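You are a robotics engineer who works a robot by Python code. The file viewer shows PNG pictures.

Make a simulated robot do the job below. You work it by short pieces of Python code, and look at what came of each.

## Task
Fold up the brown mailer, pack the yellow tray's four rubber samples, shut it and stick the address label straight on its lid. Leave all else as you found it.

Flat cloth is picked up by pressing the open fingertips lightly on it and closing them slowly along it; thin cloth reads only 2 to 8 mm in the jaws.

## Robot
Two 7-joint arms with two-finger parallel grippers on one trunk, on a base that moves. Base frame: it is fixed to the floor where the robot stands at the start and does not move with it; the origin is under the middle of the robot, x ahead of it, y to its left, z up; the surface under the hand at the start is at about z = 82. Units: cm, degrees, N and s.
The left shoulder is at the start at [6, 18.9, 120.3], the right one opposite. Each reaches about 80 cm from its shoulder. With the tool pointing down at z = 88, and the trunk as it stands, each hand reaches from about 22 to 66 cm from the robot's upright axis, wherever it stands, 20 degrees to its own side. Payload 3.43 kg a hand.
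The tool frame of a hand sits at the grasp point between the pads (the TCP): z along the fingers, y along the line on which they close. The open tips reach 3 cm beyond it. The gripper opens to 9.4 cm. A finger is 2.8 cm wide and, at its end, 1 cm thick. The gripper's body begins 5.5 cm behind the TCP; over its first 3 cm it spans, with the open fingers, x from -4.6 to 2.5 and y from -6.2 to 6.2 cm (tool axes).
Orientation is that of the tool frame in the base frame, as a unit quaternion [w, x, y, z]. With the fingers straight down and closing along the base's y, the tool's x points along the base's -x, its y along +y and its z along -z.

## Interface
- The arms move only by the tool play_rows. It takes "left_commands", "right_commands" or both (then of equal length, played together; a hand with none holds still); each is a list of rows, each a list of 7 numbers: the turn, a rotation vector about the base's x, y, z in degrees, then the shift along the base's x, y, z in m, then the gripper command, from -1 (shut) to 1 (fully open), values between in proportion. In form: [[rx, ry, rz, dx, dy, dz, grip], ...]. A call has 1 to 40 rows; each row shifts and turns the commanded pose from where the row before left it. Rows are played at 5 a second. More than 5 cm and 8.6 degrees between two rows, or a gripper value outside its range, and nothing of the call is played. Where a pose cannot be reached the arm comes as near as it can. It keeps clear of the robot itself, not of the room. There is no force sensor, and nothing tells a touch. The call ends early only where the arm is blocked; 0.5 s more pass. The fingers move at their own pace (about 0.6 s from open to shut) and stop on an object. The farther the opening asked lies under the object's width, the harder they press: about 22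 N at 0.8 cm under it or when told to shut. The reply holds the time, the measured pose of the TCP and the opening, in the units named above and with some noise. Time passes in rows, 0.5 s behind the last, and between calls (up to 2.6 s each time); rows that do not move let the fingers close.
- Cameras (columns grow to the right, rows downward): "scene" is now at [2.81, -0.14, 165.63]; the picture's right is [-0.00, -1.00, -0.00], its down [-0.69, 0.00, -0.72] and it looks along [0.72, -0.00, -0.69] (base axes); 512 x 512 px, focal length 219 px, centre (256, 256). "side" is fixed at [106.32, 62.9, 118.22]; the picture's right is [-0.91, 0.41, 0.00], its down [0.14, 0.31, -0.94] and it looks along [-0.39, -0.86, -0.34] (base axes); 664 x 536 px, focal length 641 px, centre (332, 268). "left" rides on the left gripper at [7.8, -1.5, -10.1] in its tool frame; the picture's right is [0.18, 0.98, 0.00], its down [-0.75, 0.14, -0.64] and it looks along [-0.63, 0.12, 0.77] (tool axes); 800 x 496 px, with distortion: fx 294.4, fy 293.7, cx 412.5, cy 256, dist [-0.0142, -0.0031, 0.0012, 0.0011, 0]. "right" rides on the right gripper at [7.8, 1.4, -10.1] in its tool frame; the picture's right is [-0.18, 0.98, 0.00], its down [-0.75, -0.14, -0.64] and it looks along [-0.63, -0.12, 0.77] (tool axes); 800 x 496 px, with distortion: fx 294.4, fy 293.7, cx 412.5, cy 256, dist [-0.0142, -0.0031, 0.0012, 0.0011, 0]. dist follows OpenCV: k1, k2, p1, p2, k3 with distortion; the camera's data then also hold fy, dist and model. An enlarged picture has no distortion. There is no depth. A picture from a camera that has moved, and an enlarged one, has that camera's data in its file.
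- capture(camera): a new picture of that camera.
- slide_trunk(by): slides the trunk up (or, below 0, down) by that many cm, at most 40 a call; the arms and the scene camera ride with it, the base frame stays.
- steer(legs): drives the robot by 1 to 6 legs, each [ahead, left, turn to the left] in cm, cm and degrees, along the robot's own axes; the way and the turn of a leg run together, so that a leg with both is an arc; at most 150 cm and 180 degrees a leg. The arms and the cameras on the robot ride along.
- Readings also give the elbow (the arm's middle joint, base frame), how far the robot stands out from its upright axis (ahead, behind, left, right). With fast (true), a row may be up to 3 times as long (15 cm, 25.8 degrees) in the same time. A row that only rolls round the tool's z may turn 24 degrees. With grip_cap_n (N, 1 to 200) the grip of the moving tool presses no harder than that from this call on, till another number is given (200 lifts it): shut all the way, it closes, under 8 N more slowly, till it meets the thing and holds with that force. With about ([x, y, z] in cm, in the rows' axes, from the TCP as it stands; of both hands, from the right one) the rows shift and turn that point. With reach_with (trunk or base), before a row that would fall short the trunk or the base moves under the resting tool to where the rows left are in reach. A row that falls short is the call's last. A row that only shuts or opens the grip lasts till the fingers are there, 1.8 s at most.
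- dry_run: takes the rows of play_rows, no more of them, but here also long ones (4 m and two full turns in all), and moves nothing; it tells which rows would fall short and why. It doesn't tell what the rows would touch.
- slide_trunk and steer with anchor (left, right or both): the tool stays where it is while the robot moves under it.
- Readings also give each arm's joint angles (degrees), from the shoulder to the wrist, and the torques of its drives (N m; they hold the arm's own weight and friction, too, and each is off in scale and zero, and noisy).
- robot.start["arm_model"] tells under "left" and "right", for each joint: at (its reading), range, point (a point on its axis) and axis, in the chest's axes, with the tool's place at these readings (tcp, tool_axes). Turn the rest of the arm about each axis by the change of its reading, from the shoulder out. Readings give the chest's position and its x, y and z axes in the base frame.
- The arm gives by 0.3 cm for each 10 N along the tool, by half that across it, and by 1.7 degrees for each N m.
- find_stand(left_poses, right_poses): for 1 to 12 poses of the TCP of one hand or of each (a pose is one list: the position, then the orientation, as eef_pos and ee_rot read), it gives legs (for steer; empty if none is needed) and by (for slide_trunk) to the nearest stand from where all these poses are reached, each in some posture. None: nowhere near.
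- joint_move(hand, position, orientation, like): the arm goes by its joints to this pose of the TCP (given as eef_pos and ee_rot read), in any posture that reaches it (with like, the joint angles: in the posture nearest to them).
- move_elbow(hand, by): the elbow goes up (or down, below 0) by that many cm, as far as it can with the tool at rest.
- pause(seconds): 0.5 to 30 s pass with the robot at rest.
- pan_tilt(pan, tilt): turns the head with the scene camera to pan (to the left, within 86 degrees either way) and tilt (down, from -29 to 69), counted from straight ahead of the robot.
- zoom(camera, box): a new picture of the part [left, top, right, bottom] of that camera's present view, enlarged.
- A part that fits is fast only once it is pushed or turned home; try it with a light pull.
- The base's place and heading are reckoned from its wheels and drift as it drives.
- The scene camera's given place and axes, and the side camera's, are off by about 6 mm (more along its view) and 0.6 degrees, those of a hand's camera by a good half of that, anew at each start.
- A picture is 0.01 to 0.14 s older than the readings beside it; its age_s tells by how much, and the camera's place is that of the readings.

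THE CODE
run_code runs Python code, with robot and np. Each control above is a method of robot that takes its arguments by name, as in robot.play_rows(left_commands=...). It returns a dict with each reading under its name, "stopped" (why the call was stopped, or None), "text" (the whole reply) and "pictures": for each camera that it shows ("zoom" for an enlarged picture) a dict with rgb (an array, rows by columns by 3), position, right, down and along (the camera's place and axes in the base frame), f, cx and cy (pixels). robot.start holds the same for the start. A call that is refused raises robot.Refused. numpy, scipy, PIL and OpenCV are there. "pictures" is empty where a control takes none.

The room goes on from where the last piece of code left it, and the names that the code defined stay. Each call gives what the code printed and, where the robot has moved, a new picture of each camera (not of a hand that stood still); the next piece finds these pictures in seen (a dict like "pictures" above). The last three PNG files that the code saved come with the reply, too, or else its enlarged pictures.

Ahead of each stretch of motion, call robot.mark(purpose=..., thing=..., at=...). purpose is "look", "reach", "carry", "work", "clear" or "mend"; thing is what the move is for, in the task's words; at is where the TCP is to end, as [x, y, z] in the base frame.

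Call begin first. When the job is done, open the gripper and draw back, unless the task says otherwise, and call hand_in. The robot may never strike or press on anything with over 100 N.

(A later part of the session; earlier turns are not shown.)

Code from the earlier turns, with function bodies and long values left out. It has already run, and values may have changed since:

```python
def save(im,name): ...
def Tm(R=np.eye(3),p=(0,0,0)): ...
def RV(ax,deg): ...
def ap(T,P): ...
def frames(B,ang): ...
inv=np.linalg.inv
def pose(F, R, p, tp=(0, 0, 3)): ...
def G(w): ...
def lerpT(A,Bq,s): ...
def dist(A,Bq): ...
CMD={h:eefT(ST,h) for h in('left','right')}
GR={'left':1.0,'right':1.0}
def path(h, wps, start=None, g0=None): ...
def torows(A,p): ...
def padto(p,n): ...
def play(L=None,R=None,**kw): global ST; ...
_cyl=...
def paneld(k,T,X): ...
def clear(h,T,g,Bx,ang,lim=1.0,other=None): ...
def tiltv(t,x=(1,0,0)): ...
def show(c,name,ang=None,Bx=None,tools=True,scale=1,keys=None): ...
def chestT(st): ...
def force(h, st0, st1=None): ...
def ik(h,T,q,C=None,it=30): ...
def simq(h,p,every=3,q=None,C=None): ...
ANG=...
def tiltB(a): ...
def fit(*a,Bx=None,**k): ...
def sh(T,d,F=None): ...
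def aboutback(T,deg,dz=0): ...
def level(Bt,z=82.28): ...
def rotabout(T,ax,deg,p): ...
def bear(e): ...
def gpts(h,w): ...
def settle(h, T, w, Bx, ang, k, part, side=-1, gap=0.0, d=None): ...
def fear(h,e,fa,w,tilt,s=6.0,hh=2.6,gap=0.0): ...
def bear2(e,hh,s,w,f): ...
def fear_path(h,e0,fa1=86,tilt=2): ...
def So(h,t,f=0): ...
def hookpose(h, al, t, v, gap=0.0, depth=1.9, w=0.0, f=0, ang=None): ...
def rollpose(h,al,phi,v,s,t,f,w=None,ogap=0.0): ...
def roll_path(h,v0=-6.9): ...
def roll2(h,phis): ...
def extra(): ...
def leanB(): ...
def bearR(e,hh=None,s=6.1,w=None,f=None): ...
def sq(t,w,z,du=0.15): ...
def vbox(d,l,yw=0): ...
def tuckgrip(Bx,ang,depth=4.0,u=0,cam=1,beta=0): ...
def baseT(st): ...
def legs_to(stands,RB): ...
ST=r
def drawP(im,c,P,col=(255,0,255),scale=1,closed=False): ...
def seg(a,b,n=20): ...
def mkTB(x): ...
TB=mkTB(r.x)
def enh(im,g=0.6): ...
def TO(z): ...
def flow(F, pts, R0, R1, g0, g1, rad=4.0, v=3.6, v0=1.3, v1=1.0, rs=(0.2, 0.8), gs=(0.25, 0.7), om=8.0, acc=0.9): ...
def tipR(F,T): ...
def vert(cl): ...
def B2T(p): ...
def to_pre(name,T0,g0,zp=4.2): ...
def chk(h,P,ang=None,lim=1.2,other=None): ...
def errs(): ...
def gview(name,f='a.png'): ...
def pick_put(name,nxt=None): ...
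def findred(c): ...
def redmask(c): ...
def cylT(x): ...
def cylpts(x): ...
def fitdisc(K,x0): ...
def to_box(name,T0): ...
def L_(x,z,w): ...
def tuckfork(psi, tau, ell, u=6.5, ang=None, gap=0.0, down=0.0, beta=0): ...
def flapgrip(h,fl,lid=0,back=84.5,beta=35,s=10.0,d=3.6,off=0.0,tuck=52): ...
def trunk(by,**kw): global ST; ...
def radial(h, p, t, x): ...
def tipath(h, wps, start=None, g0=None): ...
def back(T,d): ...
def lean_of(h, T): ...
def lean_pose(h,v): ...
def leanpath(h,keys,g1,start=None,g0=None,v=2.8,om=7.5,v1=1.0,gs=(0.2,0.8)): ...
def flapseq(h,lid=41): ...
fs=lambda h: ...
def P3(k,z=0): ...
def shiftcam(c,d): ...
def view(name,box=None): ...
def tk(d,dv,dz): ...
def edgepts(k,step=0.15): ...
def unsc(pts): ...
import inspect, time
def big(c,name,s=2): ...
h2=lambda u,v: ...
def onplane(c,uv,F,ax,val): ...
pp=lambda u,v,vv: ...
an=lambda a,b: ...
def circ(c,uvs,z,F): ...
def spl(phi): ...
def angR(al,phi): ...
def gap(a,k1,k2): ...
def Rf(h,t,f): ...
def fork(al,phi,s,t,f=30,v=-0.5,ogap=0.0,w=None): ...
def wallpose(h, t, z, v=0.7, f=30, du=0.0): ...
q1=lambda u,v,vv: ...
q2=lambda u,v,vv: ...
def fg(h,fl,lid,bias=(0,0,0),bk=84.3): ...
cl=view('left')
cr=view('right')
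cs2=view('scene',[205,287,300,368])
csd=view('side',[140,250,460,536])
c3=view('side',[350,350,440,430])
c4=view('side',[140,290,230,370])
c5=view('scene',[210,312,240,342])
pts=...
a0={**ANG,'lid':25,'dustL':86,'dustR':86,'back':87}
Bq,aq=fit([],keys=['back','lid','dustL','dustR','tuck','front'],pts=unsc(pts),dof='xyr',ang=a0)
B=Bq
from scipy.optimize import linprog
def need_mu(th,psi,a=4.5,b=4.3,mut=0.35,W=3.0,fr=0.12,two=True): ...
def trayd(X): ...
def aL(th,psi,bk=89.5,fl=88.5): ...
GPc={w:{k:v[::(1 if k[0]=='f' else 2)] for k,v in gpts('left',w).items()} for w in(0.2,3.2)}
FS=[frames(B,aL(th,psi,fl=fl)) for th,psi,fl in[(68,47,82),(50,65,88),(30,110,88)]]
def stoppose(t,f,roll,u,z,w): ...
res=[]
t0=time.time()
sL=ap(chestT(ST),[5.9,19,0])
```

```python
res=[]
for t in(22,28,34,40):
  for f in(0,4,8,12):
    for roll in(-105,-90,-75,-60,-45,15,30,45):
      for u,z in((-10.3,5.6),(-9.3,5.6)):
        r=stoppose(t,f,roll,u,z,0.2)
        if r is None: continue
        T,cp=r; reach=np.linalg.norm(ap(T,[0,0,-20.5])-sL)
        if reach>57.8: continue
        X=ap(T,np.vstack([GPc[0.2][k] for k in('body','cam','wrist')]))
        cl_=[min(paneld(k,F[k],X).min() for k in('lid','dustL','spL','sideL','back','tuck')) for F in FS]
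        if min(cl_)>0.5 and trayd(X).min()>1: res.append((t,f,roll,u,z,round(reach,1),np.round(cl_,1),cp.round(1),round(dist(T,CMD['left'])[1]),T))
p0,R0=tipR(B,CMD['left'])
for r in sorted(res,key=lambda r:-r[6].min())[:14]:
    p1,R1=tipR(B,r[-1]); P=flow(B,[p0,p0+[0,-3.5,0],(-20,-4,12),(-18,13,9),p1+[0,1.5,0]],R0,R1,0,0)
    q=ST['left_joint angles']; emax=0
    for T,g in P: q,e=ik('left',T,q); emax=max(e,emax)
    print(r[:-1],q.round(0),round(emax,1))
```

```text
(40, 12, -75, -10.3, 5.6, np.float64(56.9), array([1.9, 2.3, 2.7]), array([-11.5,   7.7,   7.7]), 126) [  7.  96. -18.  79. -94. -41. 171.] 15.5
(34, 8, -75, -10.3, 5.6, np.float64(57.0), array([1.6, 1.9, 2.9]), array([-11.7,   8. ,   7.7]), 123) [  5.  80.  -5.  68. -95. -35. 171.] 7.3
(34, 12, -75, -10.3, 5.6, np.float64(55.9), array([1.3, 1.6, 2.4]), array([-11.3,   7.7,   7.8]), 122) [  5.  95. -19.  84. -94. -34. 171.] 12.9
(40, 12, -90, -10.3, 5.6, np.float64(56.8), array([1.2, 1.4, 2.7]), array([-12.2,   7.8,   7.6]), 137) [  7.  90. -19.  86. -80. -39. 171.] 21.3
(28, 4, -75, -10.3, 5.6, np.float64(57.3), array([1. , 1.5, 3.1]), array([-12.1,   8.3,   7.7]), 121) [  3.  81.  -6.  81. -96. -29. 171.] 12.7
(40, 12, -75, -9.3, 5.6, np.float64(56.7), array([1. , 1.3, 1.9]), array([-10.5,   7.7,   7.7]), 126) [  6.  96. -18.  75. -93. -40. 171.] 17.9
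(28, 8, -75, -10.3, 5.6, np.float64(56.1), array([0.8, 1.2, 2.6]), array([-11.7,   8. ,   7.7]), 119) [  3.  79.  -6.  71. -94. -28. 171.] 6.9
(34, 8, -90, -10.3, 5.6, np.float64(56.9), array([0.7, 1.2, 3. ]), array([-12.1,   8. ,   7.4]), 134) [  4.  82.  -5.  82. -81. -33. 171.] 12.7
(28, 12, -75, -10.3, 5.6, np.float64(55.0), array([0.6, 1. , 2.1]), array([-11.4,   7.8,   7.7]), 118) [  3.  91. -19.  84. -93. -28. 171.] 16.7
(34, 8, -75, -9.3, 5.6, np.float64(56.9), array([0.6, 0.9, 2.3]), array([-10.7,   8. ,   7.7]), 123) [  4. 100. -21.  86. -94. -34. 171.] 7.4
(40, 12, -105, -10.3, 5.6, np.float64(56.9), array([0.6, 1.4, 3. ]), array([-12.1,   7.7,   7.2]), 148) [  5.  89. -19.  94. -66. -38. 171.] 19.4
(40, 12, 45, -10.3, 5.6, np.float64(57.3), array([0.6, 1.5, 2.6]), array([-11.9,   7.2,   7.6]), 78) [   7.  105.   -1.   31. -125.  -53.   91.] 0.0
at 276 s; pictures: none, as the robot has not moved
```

```python
res=[]
for t in(28,34,40,46,52):
  for f in(4,8,12,16,20):
    for roll in(20,30,40,50,65,80):
      for u,z in((-10.3,5.6),(-9.3,5.6),(-10.3,4.5)):
        r=stoppose(t,f,roll,u,z,0.2)
        if r is None: continue
        T,cp=r; reach=np.linalg.norm(ap(T,[0,0,-20.5])-sL)
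        if reach>57.8: continue
        X=ap(T,np.vstack([GPc[0.2][k] for k in('body','cam','wrist')]))
        cl_=[min(paneld(k,F[k],X).min() for k in('lid','dustL','spL','sideL','back','tuck')) for F in FS]
        if min(cl_[1:])>1.0 and trayd(X).min()>1: res.append((t,f,roll,u,z,round(reach,1),np.round(cl_,1),cp.round(1),round(dist(T,CMD['left'])[1]),round(trayd(X).min(),1),T))
for r in sorted(res,key=lambda r:-r[6].min()-0.3*r[6][1])[:14]: print(r[:-1],clear('left',r[-1],G(0.2),B,aL(68,47,fl=82),0.9))
```

```text
(52, 20, 40, -10.3, 5.6, np.float64(57.6), array([1.4, 1.8, 2.2]), array([-12.1,   6.8,   7.4]), 71, np.float64(3.0)) ['f-/back -0.07', 'f-/lid 0.58', 'f-/ebL 0.05', 'f-/sideL -0.03', 'f-/spL 0.18', 'f-/inL 0.37', 'f-/dustL 0.72']
(52, 20, 30, -10.3, 5.6, np.float64(57.5), array([1.3, 1.6, 2.3]), array([-11.9,   6.8,   7.7]), 72, np.float64(3.8)) ['f+/sideL 0.81', 'f-/back -0.07', 'f-/lid 0.35', 'f-/ebL 0.21', 'f-/sideL 0.01', 'f-/spL 0.13', 'f-/inL 0.25', 'f-/dustL 0.47']
(52, 20, 50, -10.3, 5.6, np.float64(57.5), array([1.2, 1.8, 2.4]), array([-12.1,   6.9,   6.9]), 71, np.float64(2.2)) ['f-/back -0.07', 'f-/lid 0.64', 'f-/ebL -0.03', 'f-/sideL -0.05', 'f-/spL 0.34', 'f-/inL 0.37', 'f-/dustL 0.80']
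(52, 20, 80, -10.3, 5.6, np.float64(57.1), array([1.2, 1.6, 2.2]), array([-12.2,   7.4,   7.6]), 77, np.float64(1.0)) ['f-/back -0.07', 'f-/lid 0.22', 'f-/ebL 0.02', 'f-/sideL -0.09', 'f-/spL 0.21', 'f-/inL 0.37', 'f-/dustL 0.34']
(52, 20, 20, -10.3, 5.6, np.float64(57.4), array([1.1, 1.4, 2.8]), array([-11.9,   7.1,   7.8]), 75, np.float64(3.6)) ['f+/back 0.57', 'f+/ebL 0.64', 'f+/sideL 0.46', 'f-/back 0.02', 'f-/lid -0.01', 'f-/ebL 0.19', 'f-/sideL -0.04', 'f-/spL 0.17', 'f-/inL 0.26', 'f-/dustL 0.11']
(46, 16, 40, -10.3, 5.6, np.float64(57.4), array([1. , 1.6, 2.4]), array([-12.1,   7. ,   7.7]), 74, np.float64(4.7)) ['f-/back -0.04', 'f-/lid 0.38', 'f-/ebL 0.21', 'f-/sideL 0.05', 'f-/spL 0.21', 'f-/inL 0.34', 'f-/dustL 0.54']
(52, 20, 65, -10.3, 5.6, np.float64(57.2), array([1. , 1.5, 2.4]), array([-12.1,   7.2,   6.5]), 73, np.float64(1.4)) ['f-/back -0.06', 'f-/lid 0.42', 'f-/ebL -0.05', 'f-/sideL -0.13', 'f-/spL 0.30', 'f-/inL 0.31', 'f-/dustL 0.57']
(46, 16, 30, -10.3, 5.6, np.float64(57.2), array([1. , 1.3, 2.6]), array([-11.6,   7.1,   7.7]), 75, np.float64(4.9)) ['f+/back 0.82', 'f+/sideL 0.74', 'f-/back 0.02', 'f-/lid 0.09', 'f-/ebL 0.31', 'f-/sideL 0.09', 'f-/spL 0.21', 'f-/inL 0.27', 'f-/dustL 0.20']
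(46, 16, 50, -10.3, 5.6, np.float64(57.3), array([0.8, 1.7, 2.5]), array([-12.1,   7. ,   7.2]), 75, np.float64(3.9)) ['f-/back -0.07', 'f-/lid 0.50', 'f-/ebL -0.01', 'f-/sideL -0.07', 'f-/spL 0.22', 'f-/inL 0.37', 'f-/dustL 0.66', 'body/dustL 0.83']
(46, 16, 80, -10.3, 5.6, np.float64(56.8), array([0.9, 1.2, 2.4]), array([-12.1,   7.6,   7.5]), 83, np.float64(2.9)) ['f-/back -0.07', 'f-/lid 0.15', 'f-/ebL 0.02', 'f-/sideL -0.13', 'f-/spL 0.17', 'f-/inL 0.32', 'f-/dustL 0.29']
(46, 16, 80, -10.3, 4.5, np.float64(57.5), array([0.9, 1.2, 1.8]), array([-12.1,   7.5,   7.8]), 83, np.float64(1.8)) ['f-/back -0.04', 'f-/lid 0.17', 'f-/ebL 0.04', 'f-/sideL -0.10', 'f-/spL 0.22', 'f-/inL 0.36', 'f-/dustL 0.33', 'body/dustL 0.89']
(46, 16, 20, -10.3, 5.6, np.float64(57.0), array([0.7, 1.2, 3.1]), array([-11.4,   7.4,   7.6]), 76, np.float64(4.8)) ['f+/back 0.37', 'f+/ebL 0.46', 'f+/sideL 0.30', 'f+/spL 0.73', 'f+/inL 0.86', 'f-/back -0.07', 'f-/lid -0.12', 'f-/ebL 0.20', 'f-/sideL 0.05', 'f-/spL 0.19', 'f-/inL 0.22', 'f-/dustL -0.01', 'body/dustL 0.70']
(46, 20, 40, -10.3, 5.6, np.float64(56.5), array([0.7, 1.2, 1.8]), array([-12.2,   6.7,   7.8]), 70, np.float64(4.1)) ['f-/back 0.02', 'f-/lid 0.44', 'f-/ebL 0.27', 'f-/sideL 0.05', 'f-/spL 0.23', 'f-/inL 0.37', 'f-/dustL 0.58', 'body/lid 0.78', 'body/dustL 0.66']
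(40, 12, 40, -10.3, 5.6, np.float64(57.3), array([0.6, 1.4, 2.6]), array([-11.8,   7.2,   7.8]), 78, np.float64(6.2)) ['f-/back -0.00', 'f-/lid 0.26', 'f-/ebL 0.34', 'f-/sideL 0.19', 'f-/spL 0.29', 'f-/inL 0.30', 'f-/dustL 0.32', 'body/lid 0.65', 'body/dustL 0.57']
at 276 s; pictures: none, as the robot has not moved
```

```python
GR_={k:v[::(1 if k[0]=='f' else 2)] for k,v in gpts('right',0.2).items()}; sR=ap(chestT(ST),[5.9,-19,0])
def stopR(t,f,roll,u,z):
    R=Rf('right',t,f)@RV((0,0,1),-roll); T=pose(B,R,(u,10,z)); X=ap(inv(B)@T,np.vstack([GR_['f+'],GR_['f-']]))
    m=(X[:,2]<7.9)&(X[:,0]<12.6); k=np.argmin(X[m,1]); return sh(T,(0,8.3-X[m,1][k],0)),X[m][k]
res=[]
for t in(40,46,52,58):
  for f in(0,4,8,12):
    for roll in(0,10,20,30,45):
      for u,z in((9.8,5.6),(8.8,5.6),(7.8,5.6)):
        T,cp=stopR(t,f,roll,u,z); reach=np.linalg.norm(ap(T,[0,0,-20.5])-sR)
        if reach>57.8: continue
        X=ap(T,np.vstack([GR_[k] for k in('body','cam','wrist')]))
        cl_=[min(paneld(k,F[k],X).min() for k in('lid','dustR','spR','sideR','back','tuck')) for F in FS]
        if min(cl_)>0.9: res.append((t,f,roll,u,z,round(reach,1),np.round(cl_,1),cp.round(1),round(dist(T,CMD['right'])[1]),T))
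for r in sorted(res,key=lambda r:r[7][0])[:16]: print(r[:-1],[x for x in clear('right',r[-1],G(0.2),B,aL(68,47,fl=82),0.9) if 'lid' in x or 'dust' in x or 'side' in x])
```

```text
(52, 12, 30, 8.8, 5.6, np.float64(57.3), array([1. , 1.3, 2.5]), array([10.5,  7.3,  7.7]), 80) ['f+/lid -0.07', 'f+/sideR 0.25', 'f+/dustR 0.11', 'f-/lid 0.89', 'f-/sideR 0.44', 'body/lid 0.77', 'body/dustR 0.63']
(46, 12, 20, 9.8, 5.6, np.float64(56.0), array([0.9, 1.6, 3.4]), array([11. ,  7.6,  7.7]), 80) ['f+/lid -0.10', 'f+/sideR 0.12', 'f+/dustR 0.11', 'f-/lid 0.85', 'f-/sideR 0.23', 'body/lid 0.75', 'body/dustR 0.57']
(52, 12, 20, 9.8, 5.6, np.float64(57.2), array([1.7, 2.1, 3.5]), array([11. ,  7.5,  7.8]), 82) ['f+/lid -0.05', 'f+/sideR 0.10', 'f+/dustR 0.12', 'f-/sideR 0.36']
(46, 8, 10, 9.8, 5.6, np.float64(56.9), array([1. , 2.4, 4. ]), array([11.1,  8. ,  7.9]), 86) ['f+/lid -0.02', 'f+/sideR 0.08', 'f+/dustR 0.19', 'f-/lid 0.56', 'f-/sideR 0.03', 'f-/dustR 0.69', 'body/lid 0.76', 'body/dustR 0.66']
(46, 8, 20, 9.8, 5.6, np.float64(57.1), array([1.2, 2.1, 3.8]), array([11.1,  7.8,  7.9]), 84) ['f+/lid -0.06', 'f+/sideR 0.17', 'f+/dustR 0.18', 'f-/lid 0.87', 'f-/sideR 0.32']
(46, 8, 30, 9.8, 5.6, np.float64(57.3), array([1.5, 2. , 3.5]), array([11.1,  7.5,  7.8]), 82) ['f+/lid -0.02', 'f+/sideR 0.30', 'f+/dustR 0.16', 'f-/sideR 0.67']
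(40, 4, 30, 9.8, 5.6, np.float64(57.4), array([1. , 2. , 3.8]), array([11.2,  7.9,  7.9]), 86) ['f+/lid -0.11', 'f+/sideR 0.42', 'f+/dustR 0.20', 'f-/sideR 0.61', 'body/lid 0.71', 'body/dustR 0.63']
(46, 12, 30, 9.8, 5.6, np.float64(56.2), array([1.2, 1.6, 3. ]), array([11.3,  7.3,  7.9]), 79) ['f+/lid -0.02', 'f+/sideR 0.29', 'f+/dustR 0.15', 'f-/sideR 0.63', 'body/dustR 0.81']
(40, 4, 45, 9.8, 5.6, np.float64(57.6), array([1.2, 2.3, 3.5]), array([11.4,  7.6,  7.7]), 86) ['f+/lid 0.09', 'f+/sideR 0.43', 'f+/dustR 0.18']
(52, 12, 30, 9.8, 5.6, np.float64(57.4), array([1.9, 2.2, 3.2]), array([11.5,  7.3,  7.7]), 80) ['f+/lid 0.04', 'f+/sideR 0.10', 'f+/dustR 0.16', 'f-/sideR 0.69']
(52, 12, 45, 8.8, 5.6, np.float64(57.5), array([1.1, 1.6, 2.3]), array([11.6,  7. ,  7.9]), 78) ['f+/lid 0.07', 'f+/sideR 0.28', 'f+/dustR 0.21', 'body/lid 0.83', 'body/dustR 0.74']
(46, 12, 45, 9.8, 5.6, np.float64(56.3), array([1.2, 2. , 2.8]), array([11.9,  7.1,  7.7]), 78) ['f+/lid 0.26', 'f+/sideR 0.16', 'f+/dustR 0.42', 'body/dustR 0.88']
(46, 8, 45, 9.8, 5.6, np.float64(57.5), array([1.6, 2.4, 3.3]), array([12. ,  7.3,  7.8]), 82) ['f+/lid 0.24', 'f+/sideR 0.16', 'f+/dustR 0.43']
(40, 8, 0, 9.8, 5.6, np.float64(55.9), array([1. , 2.4, 3. ]), array([12.2,  8. ,  7.8]), 87) ['f+/lid 0.04', 'f+/sideR 0.47', 'f+/dustR 0.24', 'f-/lid 0.11', 'f-/sideR -0.02', 'f-/dustR 0.30']
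(46, 8, 0, 9.8, 5.6, np.float64(56.9), array([1.2, 3. , 3.8]), array([12.2,  8. ,  7.8]), 90) ['f+/lid 0.06', 'f+/sideR 0.12', 'f+/dustR 0.25', 'f-/lid 0.31', 'f-/sideR -0.07', 'f-/dustR 0.46']
(40, 4, 0, 8.8, 5.6, np.float64(57.0), array([1.1, 2. , 3.2]), array([12.4,  8.2,  7.8]), 91) ['f+/lid 0.07', 'f+/dustR 0.46', 'f-/lid 0.03', 'f-/sideR -0.02', 'f-/dustR 0.20']
at 276 s; pictures: none, as the robot has not moved
```

```python
UF=7.5
def tuckpose(th,psi,w,lam=26,bref=4.8,gap=0.0,bk=89.5,uf=None):
    a=aL(th,psi,bk); F=frames(B,a)['tuck']; g=np.radians(lam-(psi-th))
    if g>=0: c=np.array([0.65,2.65])+0.35*np.array([np.sin(g),np.cos(g)]); s=0.35*g
    else: c=np.array([0.12,2.88])+0.12*np.array([np.sin(g),np.cos(g)]); s=-0.53*min(1,-g/0.15)+0.12*g; c[0]+=0.53*max(0,1+g/0.15)
    R=B[:3,:3]@tiltv(lam,(-1,0,0)); sy=np.sign(R[:,1]@-B[:3,1])
    P=ap(F,[UF if uf is None else uf,32.0+bref+s,-0.275-gap])
    return Tm(R,P-R@np.array([0,sy*(w/2+c[0]),c[1]])),a
for w in(4.6,5.0,5.4):
    T,a=tuckpose(27,113,w); print(w,ap(inv(B)@T,[0,0,3]),clear('left',T,G(w),B,a,1.5))
WT=5.0
TS,cp=stopR(46,8,25,9.8,5.2); TS=sh(TS,(0,0.2,0)); print('stop',ap(inv(B)@TS,[0,0,3]),cp,clear('right',TS,G(0.2),B,ANG,1.2))
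TP,_=tuckpose(68.2,47.3,WT,gap=0.9); print('pre',ap(inv(B)@TP,[0,0,3]),clear('left',TP,G(WT),B,ANG,1.5))
p0,R0=tipR(B,CMD['left']); p1,R1=tipR(B,TP)
LP=flow(B,[p0,p0+[0.3,-6.5,0.5],(2,-10,24),p1+[0,-2.5,3.5],p1],R0,R1,GR['left'],G(WT),rad=[3,6,3],v=3.2,rs=(0.08,0.85),om=8.3)
p0,R0=tipR(B,CMD['right']); p1,R1=tipR(B,TS)
RP=flow(B,[p0,p0+[0.2,-3.2,0],(17.5,-3.5,12),(17,9,9),p1+[2.2,2.2,1.5],p1],R0,R1,GR['right'],G(0.2),rad=[1.5,3,4,2],v=2.8,rs=(0.15,0.85),gs=(0.3,0.7),om=8.0)
print(len(LP),len(RP)); chk('left',LP,lim=1.3); print('R'); chk('right',RP,lim=1.0)
q=simq('left',LP); simq('right',RP)
KT=[(68.2,47.3),(66,57),(58,62),(48,68),(41,80),(35,96),(30,110),(27,113)]
simq('left',[(tuckpose(th,ps,WT)[0],0) for th,ps in KT],1,q=q)
for th,ps in KT:
    T,a=tuckpose(th,ps,WT); print(th,ps,ap(inv(B)@T,[0,0,3]),'edge',ap(inv(B)@frames(B,a)['tuck'],[0,39.27,-0.15])[1:],clear('left',T,G(WT),B,a,1.0,other=(TS,G(0.2))))
```

```text
4.6 [ 7.5  -4.3  11.81] ['f+/lid -0.14', 'f-/tuck -0.07']
5.0 [ 7.5  -4.12 11.9 ] ['f+/lid -0.04', 'f-/tuck -0.07']
5.4 [ 7.5  -3.94 11.99] ['f+/lid 0.28', 'f-/tuck -0.07']
stop [ 9.8  10.95  5.2 ] [11.26  7.55  7.75] ['f+/back 0.13', 'f+/lid 0.15', 'f+/ebR 0.54', 'f+/sideR 0.36', 'f+/spR 0.55', 'f+/inR 0.56', 'f+/dustR 0.34', 'f-/back 0.83', 'f-/ebR 0.95', 'f-/sideR 0.79', 'body/lid 1.17', 'body/dustR 1.06']
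pre [ 7.5   1.02 26.72] ['f-/tuck 0.74']
18 16
  17 [ 7.5   1.02 26.72] ['f-/tuck 0.74']
R
  14 [10.54 11.69  5.7 ] ['f+/back 0.96', 'f+/lid 0.99']
  15 [ 9.8  10.95  5.2 ] ['f+/back 0.13', 'f+/lid 0.15', 'f+/ebR 0.54', 'f+/sideR 0.36', 'f+/spR 0.55', 'f+/inR 0.56', 'f+/dustR 0.34', 'f-/back 0.83', 'f-/ebR 0.95', 'f-/sideR 0.79']
0 [ -25.   75.   73.   45.   25. -100.    9.] 
3 [ -27.   59.   83.   63.   19. -101.   -4.] 
6 [-33.  34.  80.  88.  16. -85. -22.] 
9 [-39.  17.  64. 106.  19. -56. -43.] 
12 [-40.  20.  38. 109.  41. -23. -84.] 
15 [ -39.   49.  -12.  117.  109.  -16. -166.] 
17 [ -38.   54.  -12.  112.  108.  -16. -166.] 
0 [-35.  78.  66.  52.  40. -99.  13.] 
3 [ -6.  67.  71.  64.   2. -99.   7.] 
6 [ 12.  59.  60.  70. -31. -69.  11.] 
9 [ 16.  68.  37.  64. -70. -46.  46.] 
12 [  12.  100.   -1.   42. -119.  -56.  104.] 
15 [   8.  104.   -1.   40. -117.  -54.  105.] 
0 [ -38.   55.  -12.  112.  103.  -15. -161.] 
1 [ -39.   55.  -11.  113.   94.  -15. -151.] 
2 [ -41.   56.   -8.  115.   77.  -16. -131.] 
3 [ -43.   58.   -3.  114.   62.  -19. -113.] 
4 [ -43.   61.   -1.  112.   55.  -21. -105.] 
5 [ -43.   65.    0.  109.   51.  -21. -102.] 
6 [ -42.   68.    0.  106.   50.  -22. -101.] 
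7 [ -42.   69.    1.  105.   50.  -22. -100.] 
68.2 47.3 [ 7.5   0.7  25.88] edge [-4.49 25.14] ['f-/tuck -0.13']
66 57 [ 7.5  -0.16 24.63] edge [-5.45 23.45] ['f-/tuck -0.14']
58 62 [ 7.5  -2.2  22.46] edge [-7.48 20.76] ['f-/tuck -0.13']
48 68 [ 7.5  -4.18 19.45] edge [-9.29 17.11] ['f+/lid 0.95', 'f+/tuck 1.00', 'f-/tuck -0.06']
41 80 [ 7.5  -4.86 16.76] edge [-9.47 13.63] ['f+/lid 0.38', 'f+/tuck 0.90', 'f-/tuck -0.05']
35 96 [ 7.5  -4.69 14.38] edge [-8.37 10.53] ['f+/lid 0.07', 'f-/tuck -0.07']
30 110 [ 7.5  -4.15 12.7 ] edge [-6.86  8.55] ['f+/lid 0.04', 'f-/tuck -0.07']
27 113 [ 7.5  -4.12 11.9 ] edge [-6.5   7.73] ['f+/lid -0.04', 'f-/tuck -0.07']
at 276 s; pictures: none, as the robot has not moved
```

```python
KT=[(68.2,47.3,40),(66,57,39),(58,62,37),(48,68,34),(41,80,31),(35,96,29),(30,110,27),(27,113,27)]
TP,_=tuckpose(68.2,47.3,WT,lam=40,gap=1.0)
p0,R0=tipR(B,CMD['left']); p1,R1=tipR(B,TP)
LP=flow(B,[p0,p0+[0.3,-6.5,0.5],(2,-10,24),p1+[0,-3,3.0],p1],R0,R1,GR['left'],G(WT),rad=[3,6,3],v=3.2,rs=(0.08,0.85),om=8.3)
chk('left',LP,lim=1.5); q=simq('left',LP); simq('left',[(tuckpose(th,ps,WT,lam)[0],0) for th,ps,lam in KT],1,q=q)
n=max(len(LP),len(RP)); print(n,robot.dry_run(left_commands=torows(CMD['left'],padto(LP,n)),right_commands=torows(CMD['right'],padto(RP,n)))['text'])
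LQ=LP[::2]+[(tuckpose(th,ps,WT,lam)[0],G(WT)) for th,ps,lam in KT]; RQ=padto(RP[1::2],len(LQ))
print(robot.dry_run(left_commands=torows(CMD['left'],LQ),right_commands=torows(CMD['right'],RQ))['text'])
```

```text
15 [ 7.5  -0.25 28.41] ['f-/tuck 1.36']
  16 [ 7.5   0.63 27.53] ['f-/tuck 0.86']
0 [ -25.   75.   73.   45.   25. -100.    9.] 
3 [ -31.   60.   82.   62.   24. -101.   -5.] 
6 [-40.  36.  80.  86.  26. -87. -24.] 
9 [-47.  20.  65. 104.  32. -62. -50.] 
12 [-46.  21.  40. 108.  50. -35. -93.] 
15 [ -43.   33.   25.  102.   66.  -28. -120.] 
16 [ -43.   35.   25.  100.   65.  -27. -119.] 
0 [ -43.   35.   26.  100.   63.  -28. -117.] 
1 [ -43.   36.   28.   99.   62.  -28. -115.] 
2 [ -45.   37.   30.   99.   60.  -28. -110.] 
3 [ -46.   40.   33.   97.   58.  -27. -106.] 
4 [ -45.   44.   33.   94.   57.  -25. -106.] 
5 [ -44.   48.   33.   90.   56.  -23. -106.] 
6 [ -43.   52.   30.   87.   57.  -20. -109.] 
7 [ -43.   54.   31.   86.   57.  -21. -108.] 
17 left hand would fall short: row 8, 9, 10, 11, 12, 13 (row 8: the arm would meet the robot's body; short by 0.8 cm and 3.0 degrees; another posture of the arm reaches the last pose; with reach_with the robot looks for a place from which the rows are in reach)
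left hand would fall short: row 5, 6, 7, 8 (row 5: the arm would meet the robot's body; short by 3.2 cm and 11.0 degrees; the last pose is in reach with the trunk moved by -15.0 cm; with reach_with the robot looks for a place from which the rows are in reach)
at 276 s; pictures: scene, side
```

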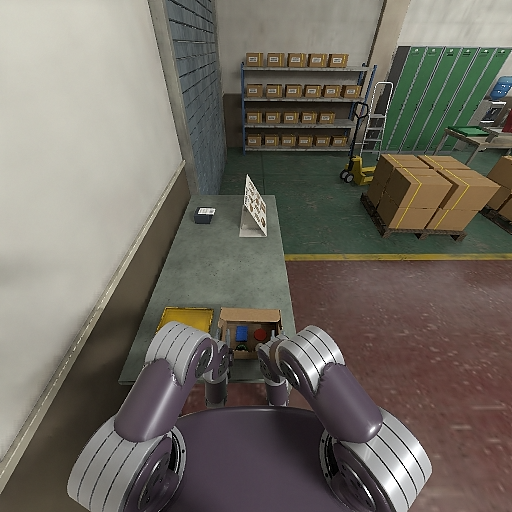

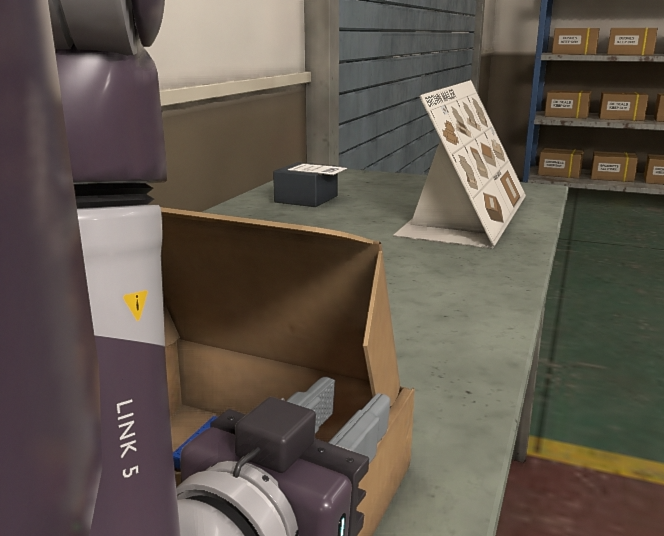

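```python
p0,R0=tipR(B,CMD['left'])
for via,rs in[([p0+[0,-5.0,0.5],(-11,-8,24),(-3,-3,31)],(0.05,0.7)),([p0+[0,-5.0,0.5],(-8,-8,24),(1,-3,31)],(0.05,0.7))]:
    LP=flow(B,[p0]+via+[p1+[-1,-1,1.7],p1],R0,R1,GR['left'],G(WT),rad=[2.5,5,4,1.5],v=3.4,rs=rs,om=8.4)
    chk('left',LP,lim=1.3)
    n=max(len(LP),len(RP)); print(n,robot.dry_run(left_commands=torows(CMD['left'],padto(LP,n)),right_commands=torows(CMD['right'],padto(RP,n)))['text'])
    LQ=LP+[(tuckpose(th,ps,WT,lam)[0],G(WT)) for th,ps,lam in KT]; RQ=padto(RP,len(LQ))
    print(robot.dry_run(left_commands=torows(CMD['left'],LQ),right_commands=torows(CMD['right'],RQ))['text'])
```

```text
18 [ 7.5   0.63 27.53] ['f-/tuck 0.86']
19 every row is in reach
every row is in reach
  18 [ 7.5   0.63 27.53] ['f-/tuck 0.86']
19 every row is in reach
every row is in reach
at 276 s; pictures: scene, side
```

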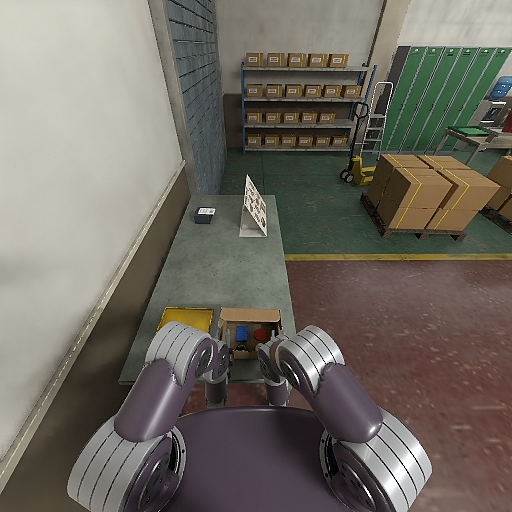

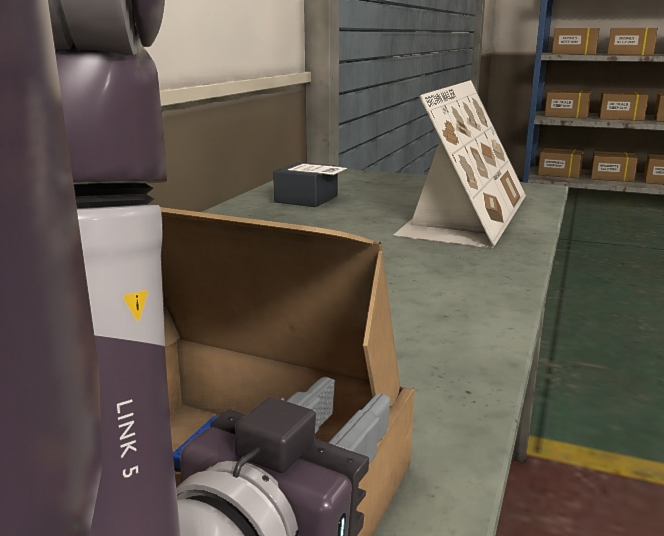

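```python
def dense(h,P,k=3):
    Q=[(CMD[h],GR[h])]+P; return [(lerpT(a[0],b[0],s),a[1]+(b[1]-a[1])*s) for a,b in zip(Q[:-1],Q[1:]) for s in np.linspace(0,1,k+1)[1:]]
def minclr(h,P,ang=None): return [min([float(x.split()[-1]) for x in clear(h,T,g,B,ang or ANG,3.5)]+[3.5]) for T,g in P]
p0,R0=tipR(B,CMD['right']); p1r,R1r=tipR(B,sh(TS,(0,0.2,0)))
RP=flow(B,[p0,p0+[0.2,-3.2,0],(17.5,-3.5,12),(17,9,9),p1r+[2.2,2.2,1.5],p1r],R0,R1r,GR['right'],G(0.2),rad=[1.5,3,4,2],v=2.5,rs=(0.15,0.85),gs=(0.3,0.7),om=7.0)
mL=minclr('left',dense('left',LP,2)); mR=minclr('right',dense('right',RP,2)); print(len(LP),len(RP),mL,mR,sep='\n')
n=max(len(LP),len(RP)); txt=robot.dry_run(left_commands=torows(CMD['left'],padto(LP,n)),right_commands=torows(CMD['right'],padto(RP,n)))['text']; print(txt)
if 'every row' in txt and min(mL[:-2])>0.9 and min(mR[:-3])>0.8:
    robot.mark(purpose='reach',thing='tuck flap of the brown mailer',at=[float(x) for x in TP[:3,3]])
    play(L=LP,R=RP); extra(); errs()
    cl=view('left'); cr=view('right'); cs2=view('scene',[205,287,300,368])
    save(show(cl,None,scale=1.5),'b_left.png'); save(show(cr,None,scale=1.5),'b_right.png'); save(show(cs2,None,scale=2),'b_scene.png')
```

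```text
19
17
[1.05, 1.78, 2.22, 2.51, 3.28, 3.5, 3.43, 3.38, 3.5, 3.5, 3.5, 3.5, 3.5, 2.77, 2.02, 1.46, 1.3, 1.38, 1.38, 1.54, 1.73, 2.18, 2.72, 2.7, 2.63, 2.61, 2.7, 2.93, 2.85, 2.96, 2.68, 2.51, 2.27, 2.12, 1.81, 1.5, 1.18, 0.86]
[1.21, 1.64, 1.67, 1.69, 2.22, 2.24, 2.01, 2.08, 2.05, 2.31, 2.38, 2.5, 2.62, 2.74, 2.87, 3.02, 3.21, 3.28, 3.26, 3.25, 3.1, 2.97, 2.66, 2.36, 1.9, 1.69, 1.7, 2.01, 2.17, 2.24, 1.69, 1.19, 0.76, 0.33]
every row is in reach
left tip(box) [ 7.39  0.58 27.54] err [ 0.1  -0.06  0.02] 0.3 deg w 4.98 q [-42.3, 34.1, 25.1, 100.7, 64.0, -27.0, -118.6] tau [0.27, -12.52, -9.82, -2.82, 0.13, -0.57, -0.1]
right tip(box) [ 9.63 10.98  5.43] err [ 0.25 -0.03  0.25] 0.6 deg w 0.18 q [8.0, 101.0, 2.9, 39.3, -116.4, -53.3, 104.6] tau [-0.01, -16.7, -9.17, -4.99, 0.4, -0.7, 0.12]
t 280.8 chest [128.36, 49.41, 133.58]
left err(box) [-0.11 -0.04  0.02] rot(box) [-0.31 -0.1   0.06]
right err(box) [-0.18 -0.18  0.25] rot(box) [ 0.34 -0.39  0.21]
at 281 s; pictures: scene, right, left, side, b_left.png, b_right.png, b_scene.png
```

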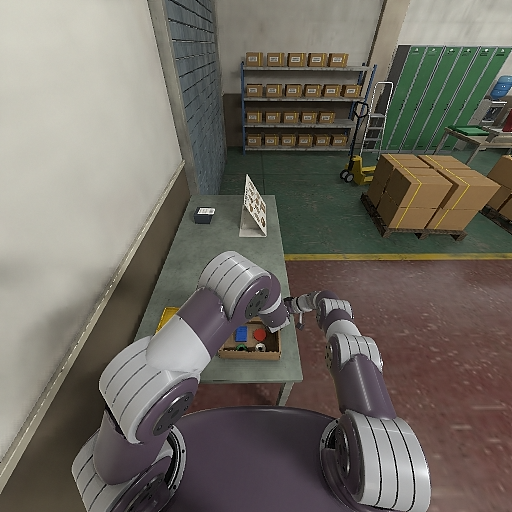

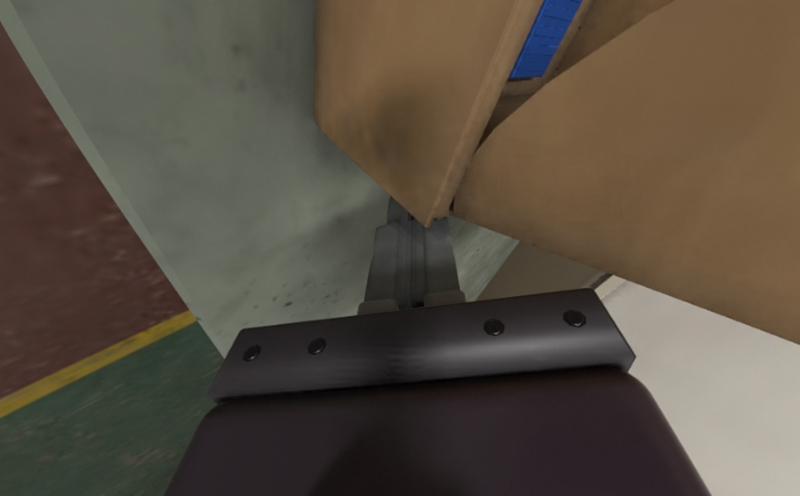

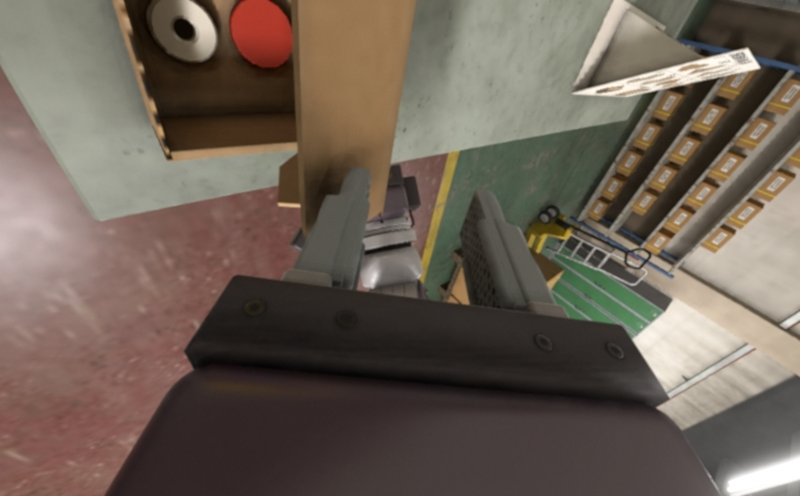

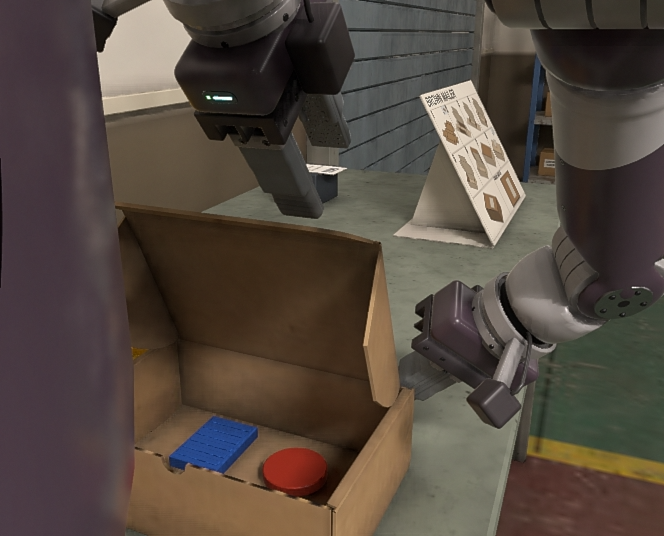

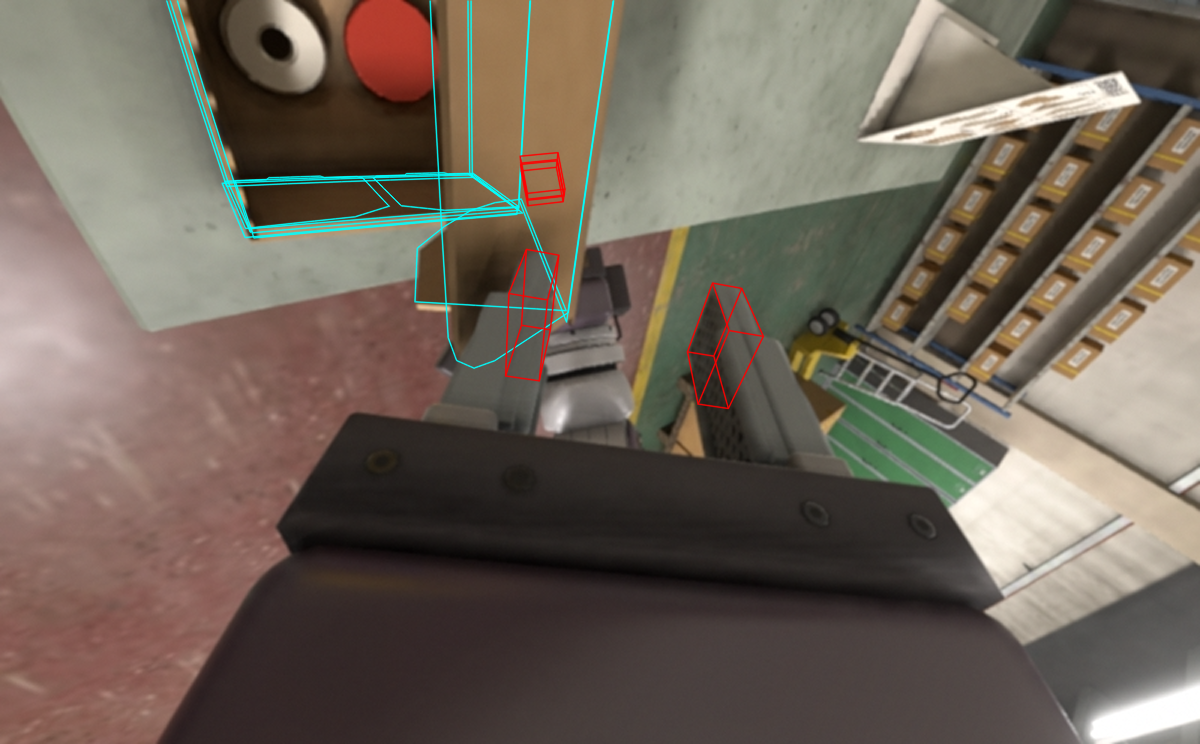

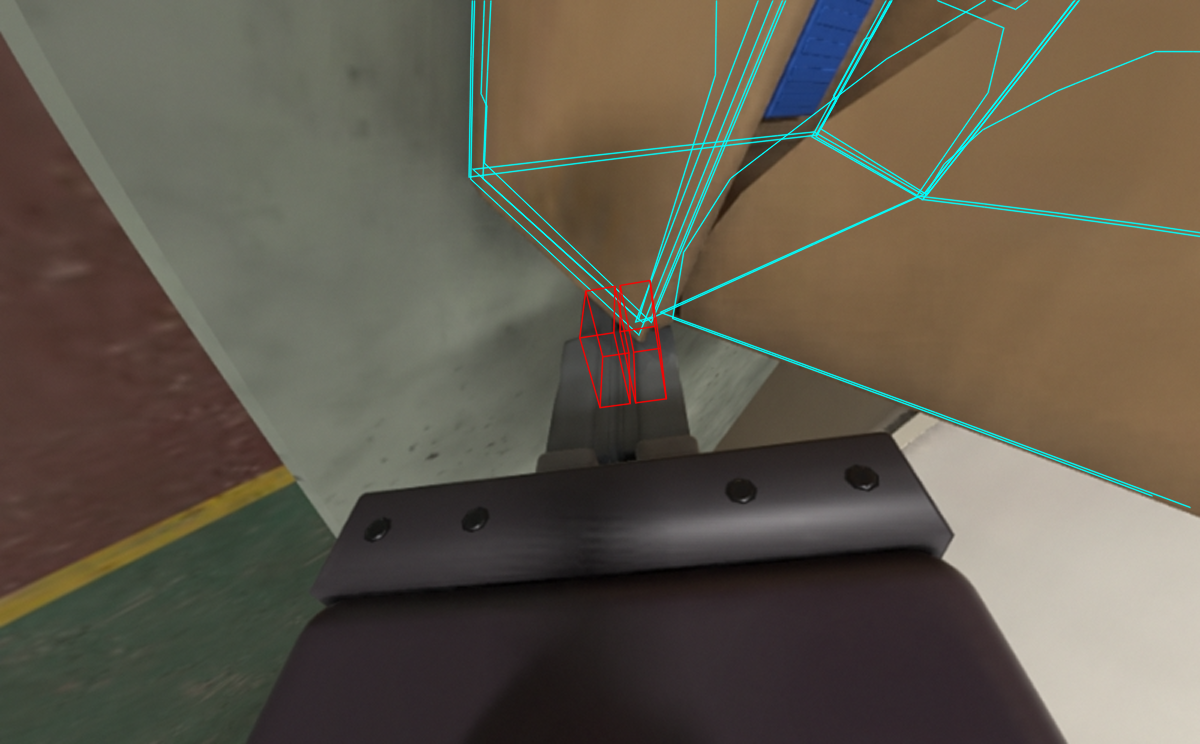

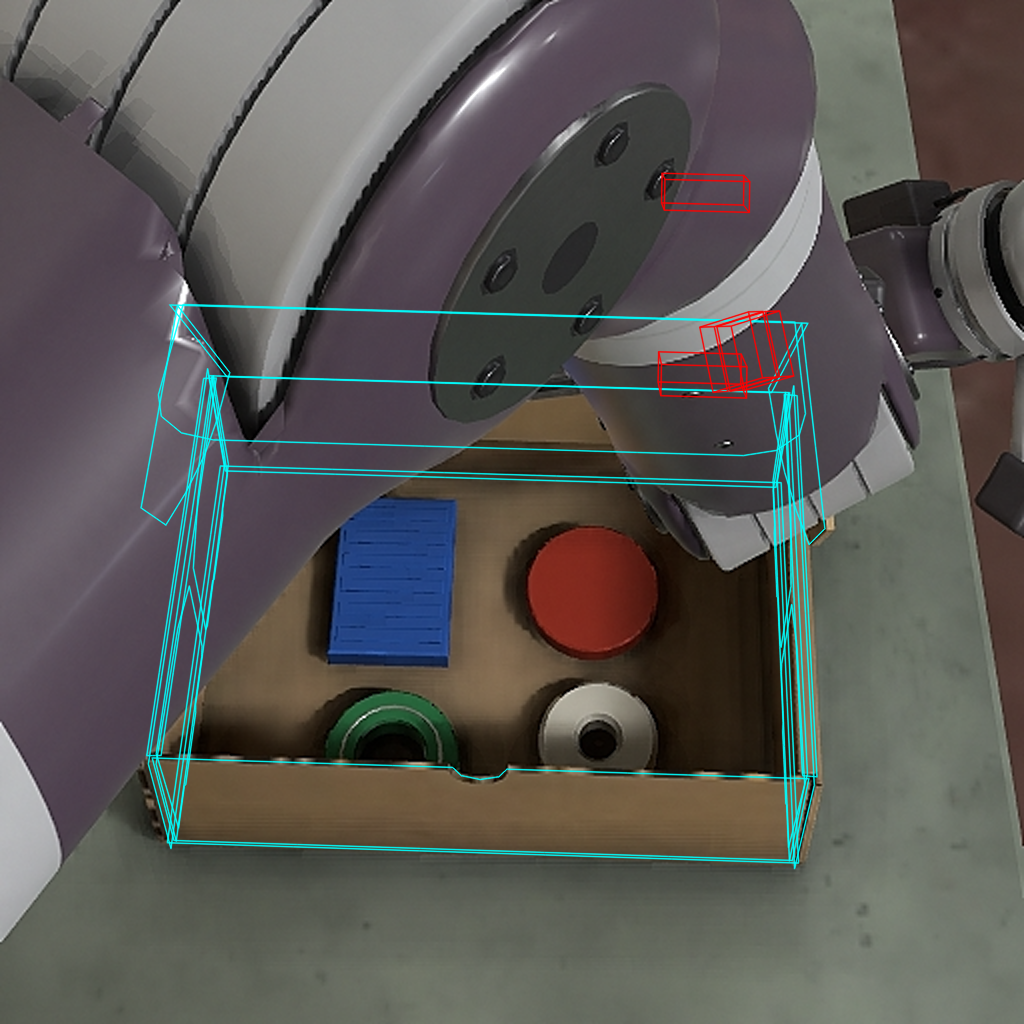

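```python
def tk(th,ps,lam,d=(0,0.2,0),**k): return sh(tuckpose(th,ps,WT,lam,**k)[0],d)
LP=path('left',[(tk(68.2,47.3,40),None,0.7),(tk(66,57,39),None,0.9),(tk(58,62,37),None,1.4),(tk(48,68,34),None,1.6)])
stA=ST
robot.mark(purpose='work',thing='lid and tuck flap of the brown mailer',at=[float(x) for x in LP[-1][0][:3,3]])
play(L=LP); extra(); errs(); print(force('left',stA),force('right',stA)); ANG.update(aL(48,68))
cl=view('left'); cr=view('right'); csd=view('side',[100,220,500,536])
save(show(cl,None,scale=1.5),'b_left.png'); save(show(cr,None,scale=1.5),'b_right.png'); save(show(csd,None,scale=2),'b_side.png')
```

```text
left tip(box) [ 7.38 -4.21 20.51] err [ 0.13 -0.08  0.64] 1.1 deg w 5.13 q [-45.4, 38.5, 33.1, 97.6, 55.5, -27.8, -104.4] tau [-0.26, -4.06, -4.72, -0.34, -0.13, 2.01, -0.3]
right tip(box) [ 9.71 10.92  5.45] err [0.25 0.07 0.27] 0.6 deg w 0.18 q [8.0, 101.8, 2.4, 38.4, -116.9, -53.6, 105.4] tau [-0.28, -17.1, -9.11, -4.77, 0.43, -0.74, 0.09]
t 282.9 chest [128.66, 49.53, 133.56]
left err(box) [-0.14 -0.05  0.64] rot(box) [ 0.93 -0.56  0.27]
right err(box) [-0.1  -0.24  0.27] rot(box) [ 0.44 -0.41  0.16]
[  3.56   2.59 -21.62] [-0.36  0.02  0.23]
at 283 s; pictures: scene, left, side, b_left.png, b_right.png, b_side.png
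```

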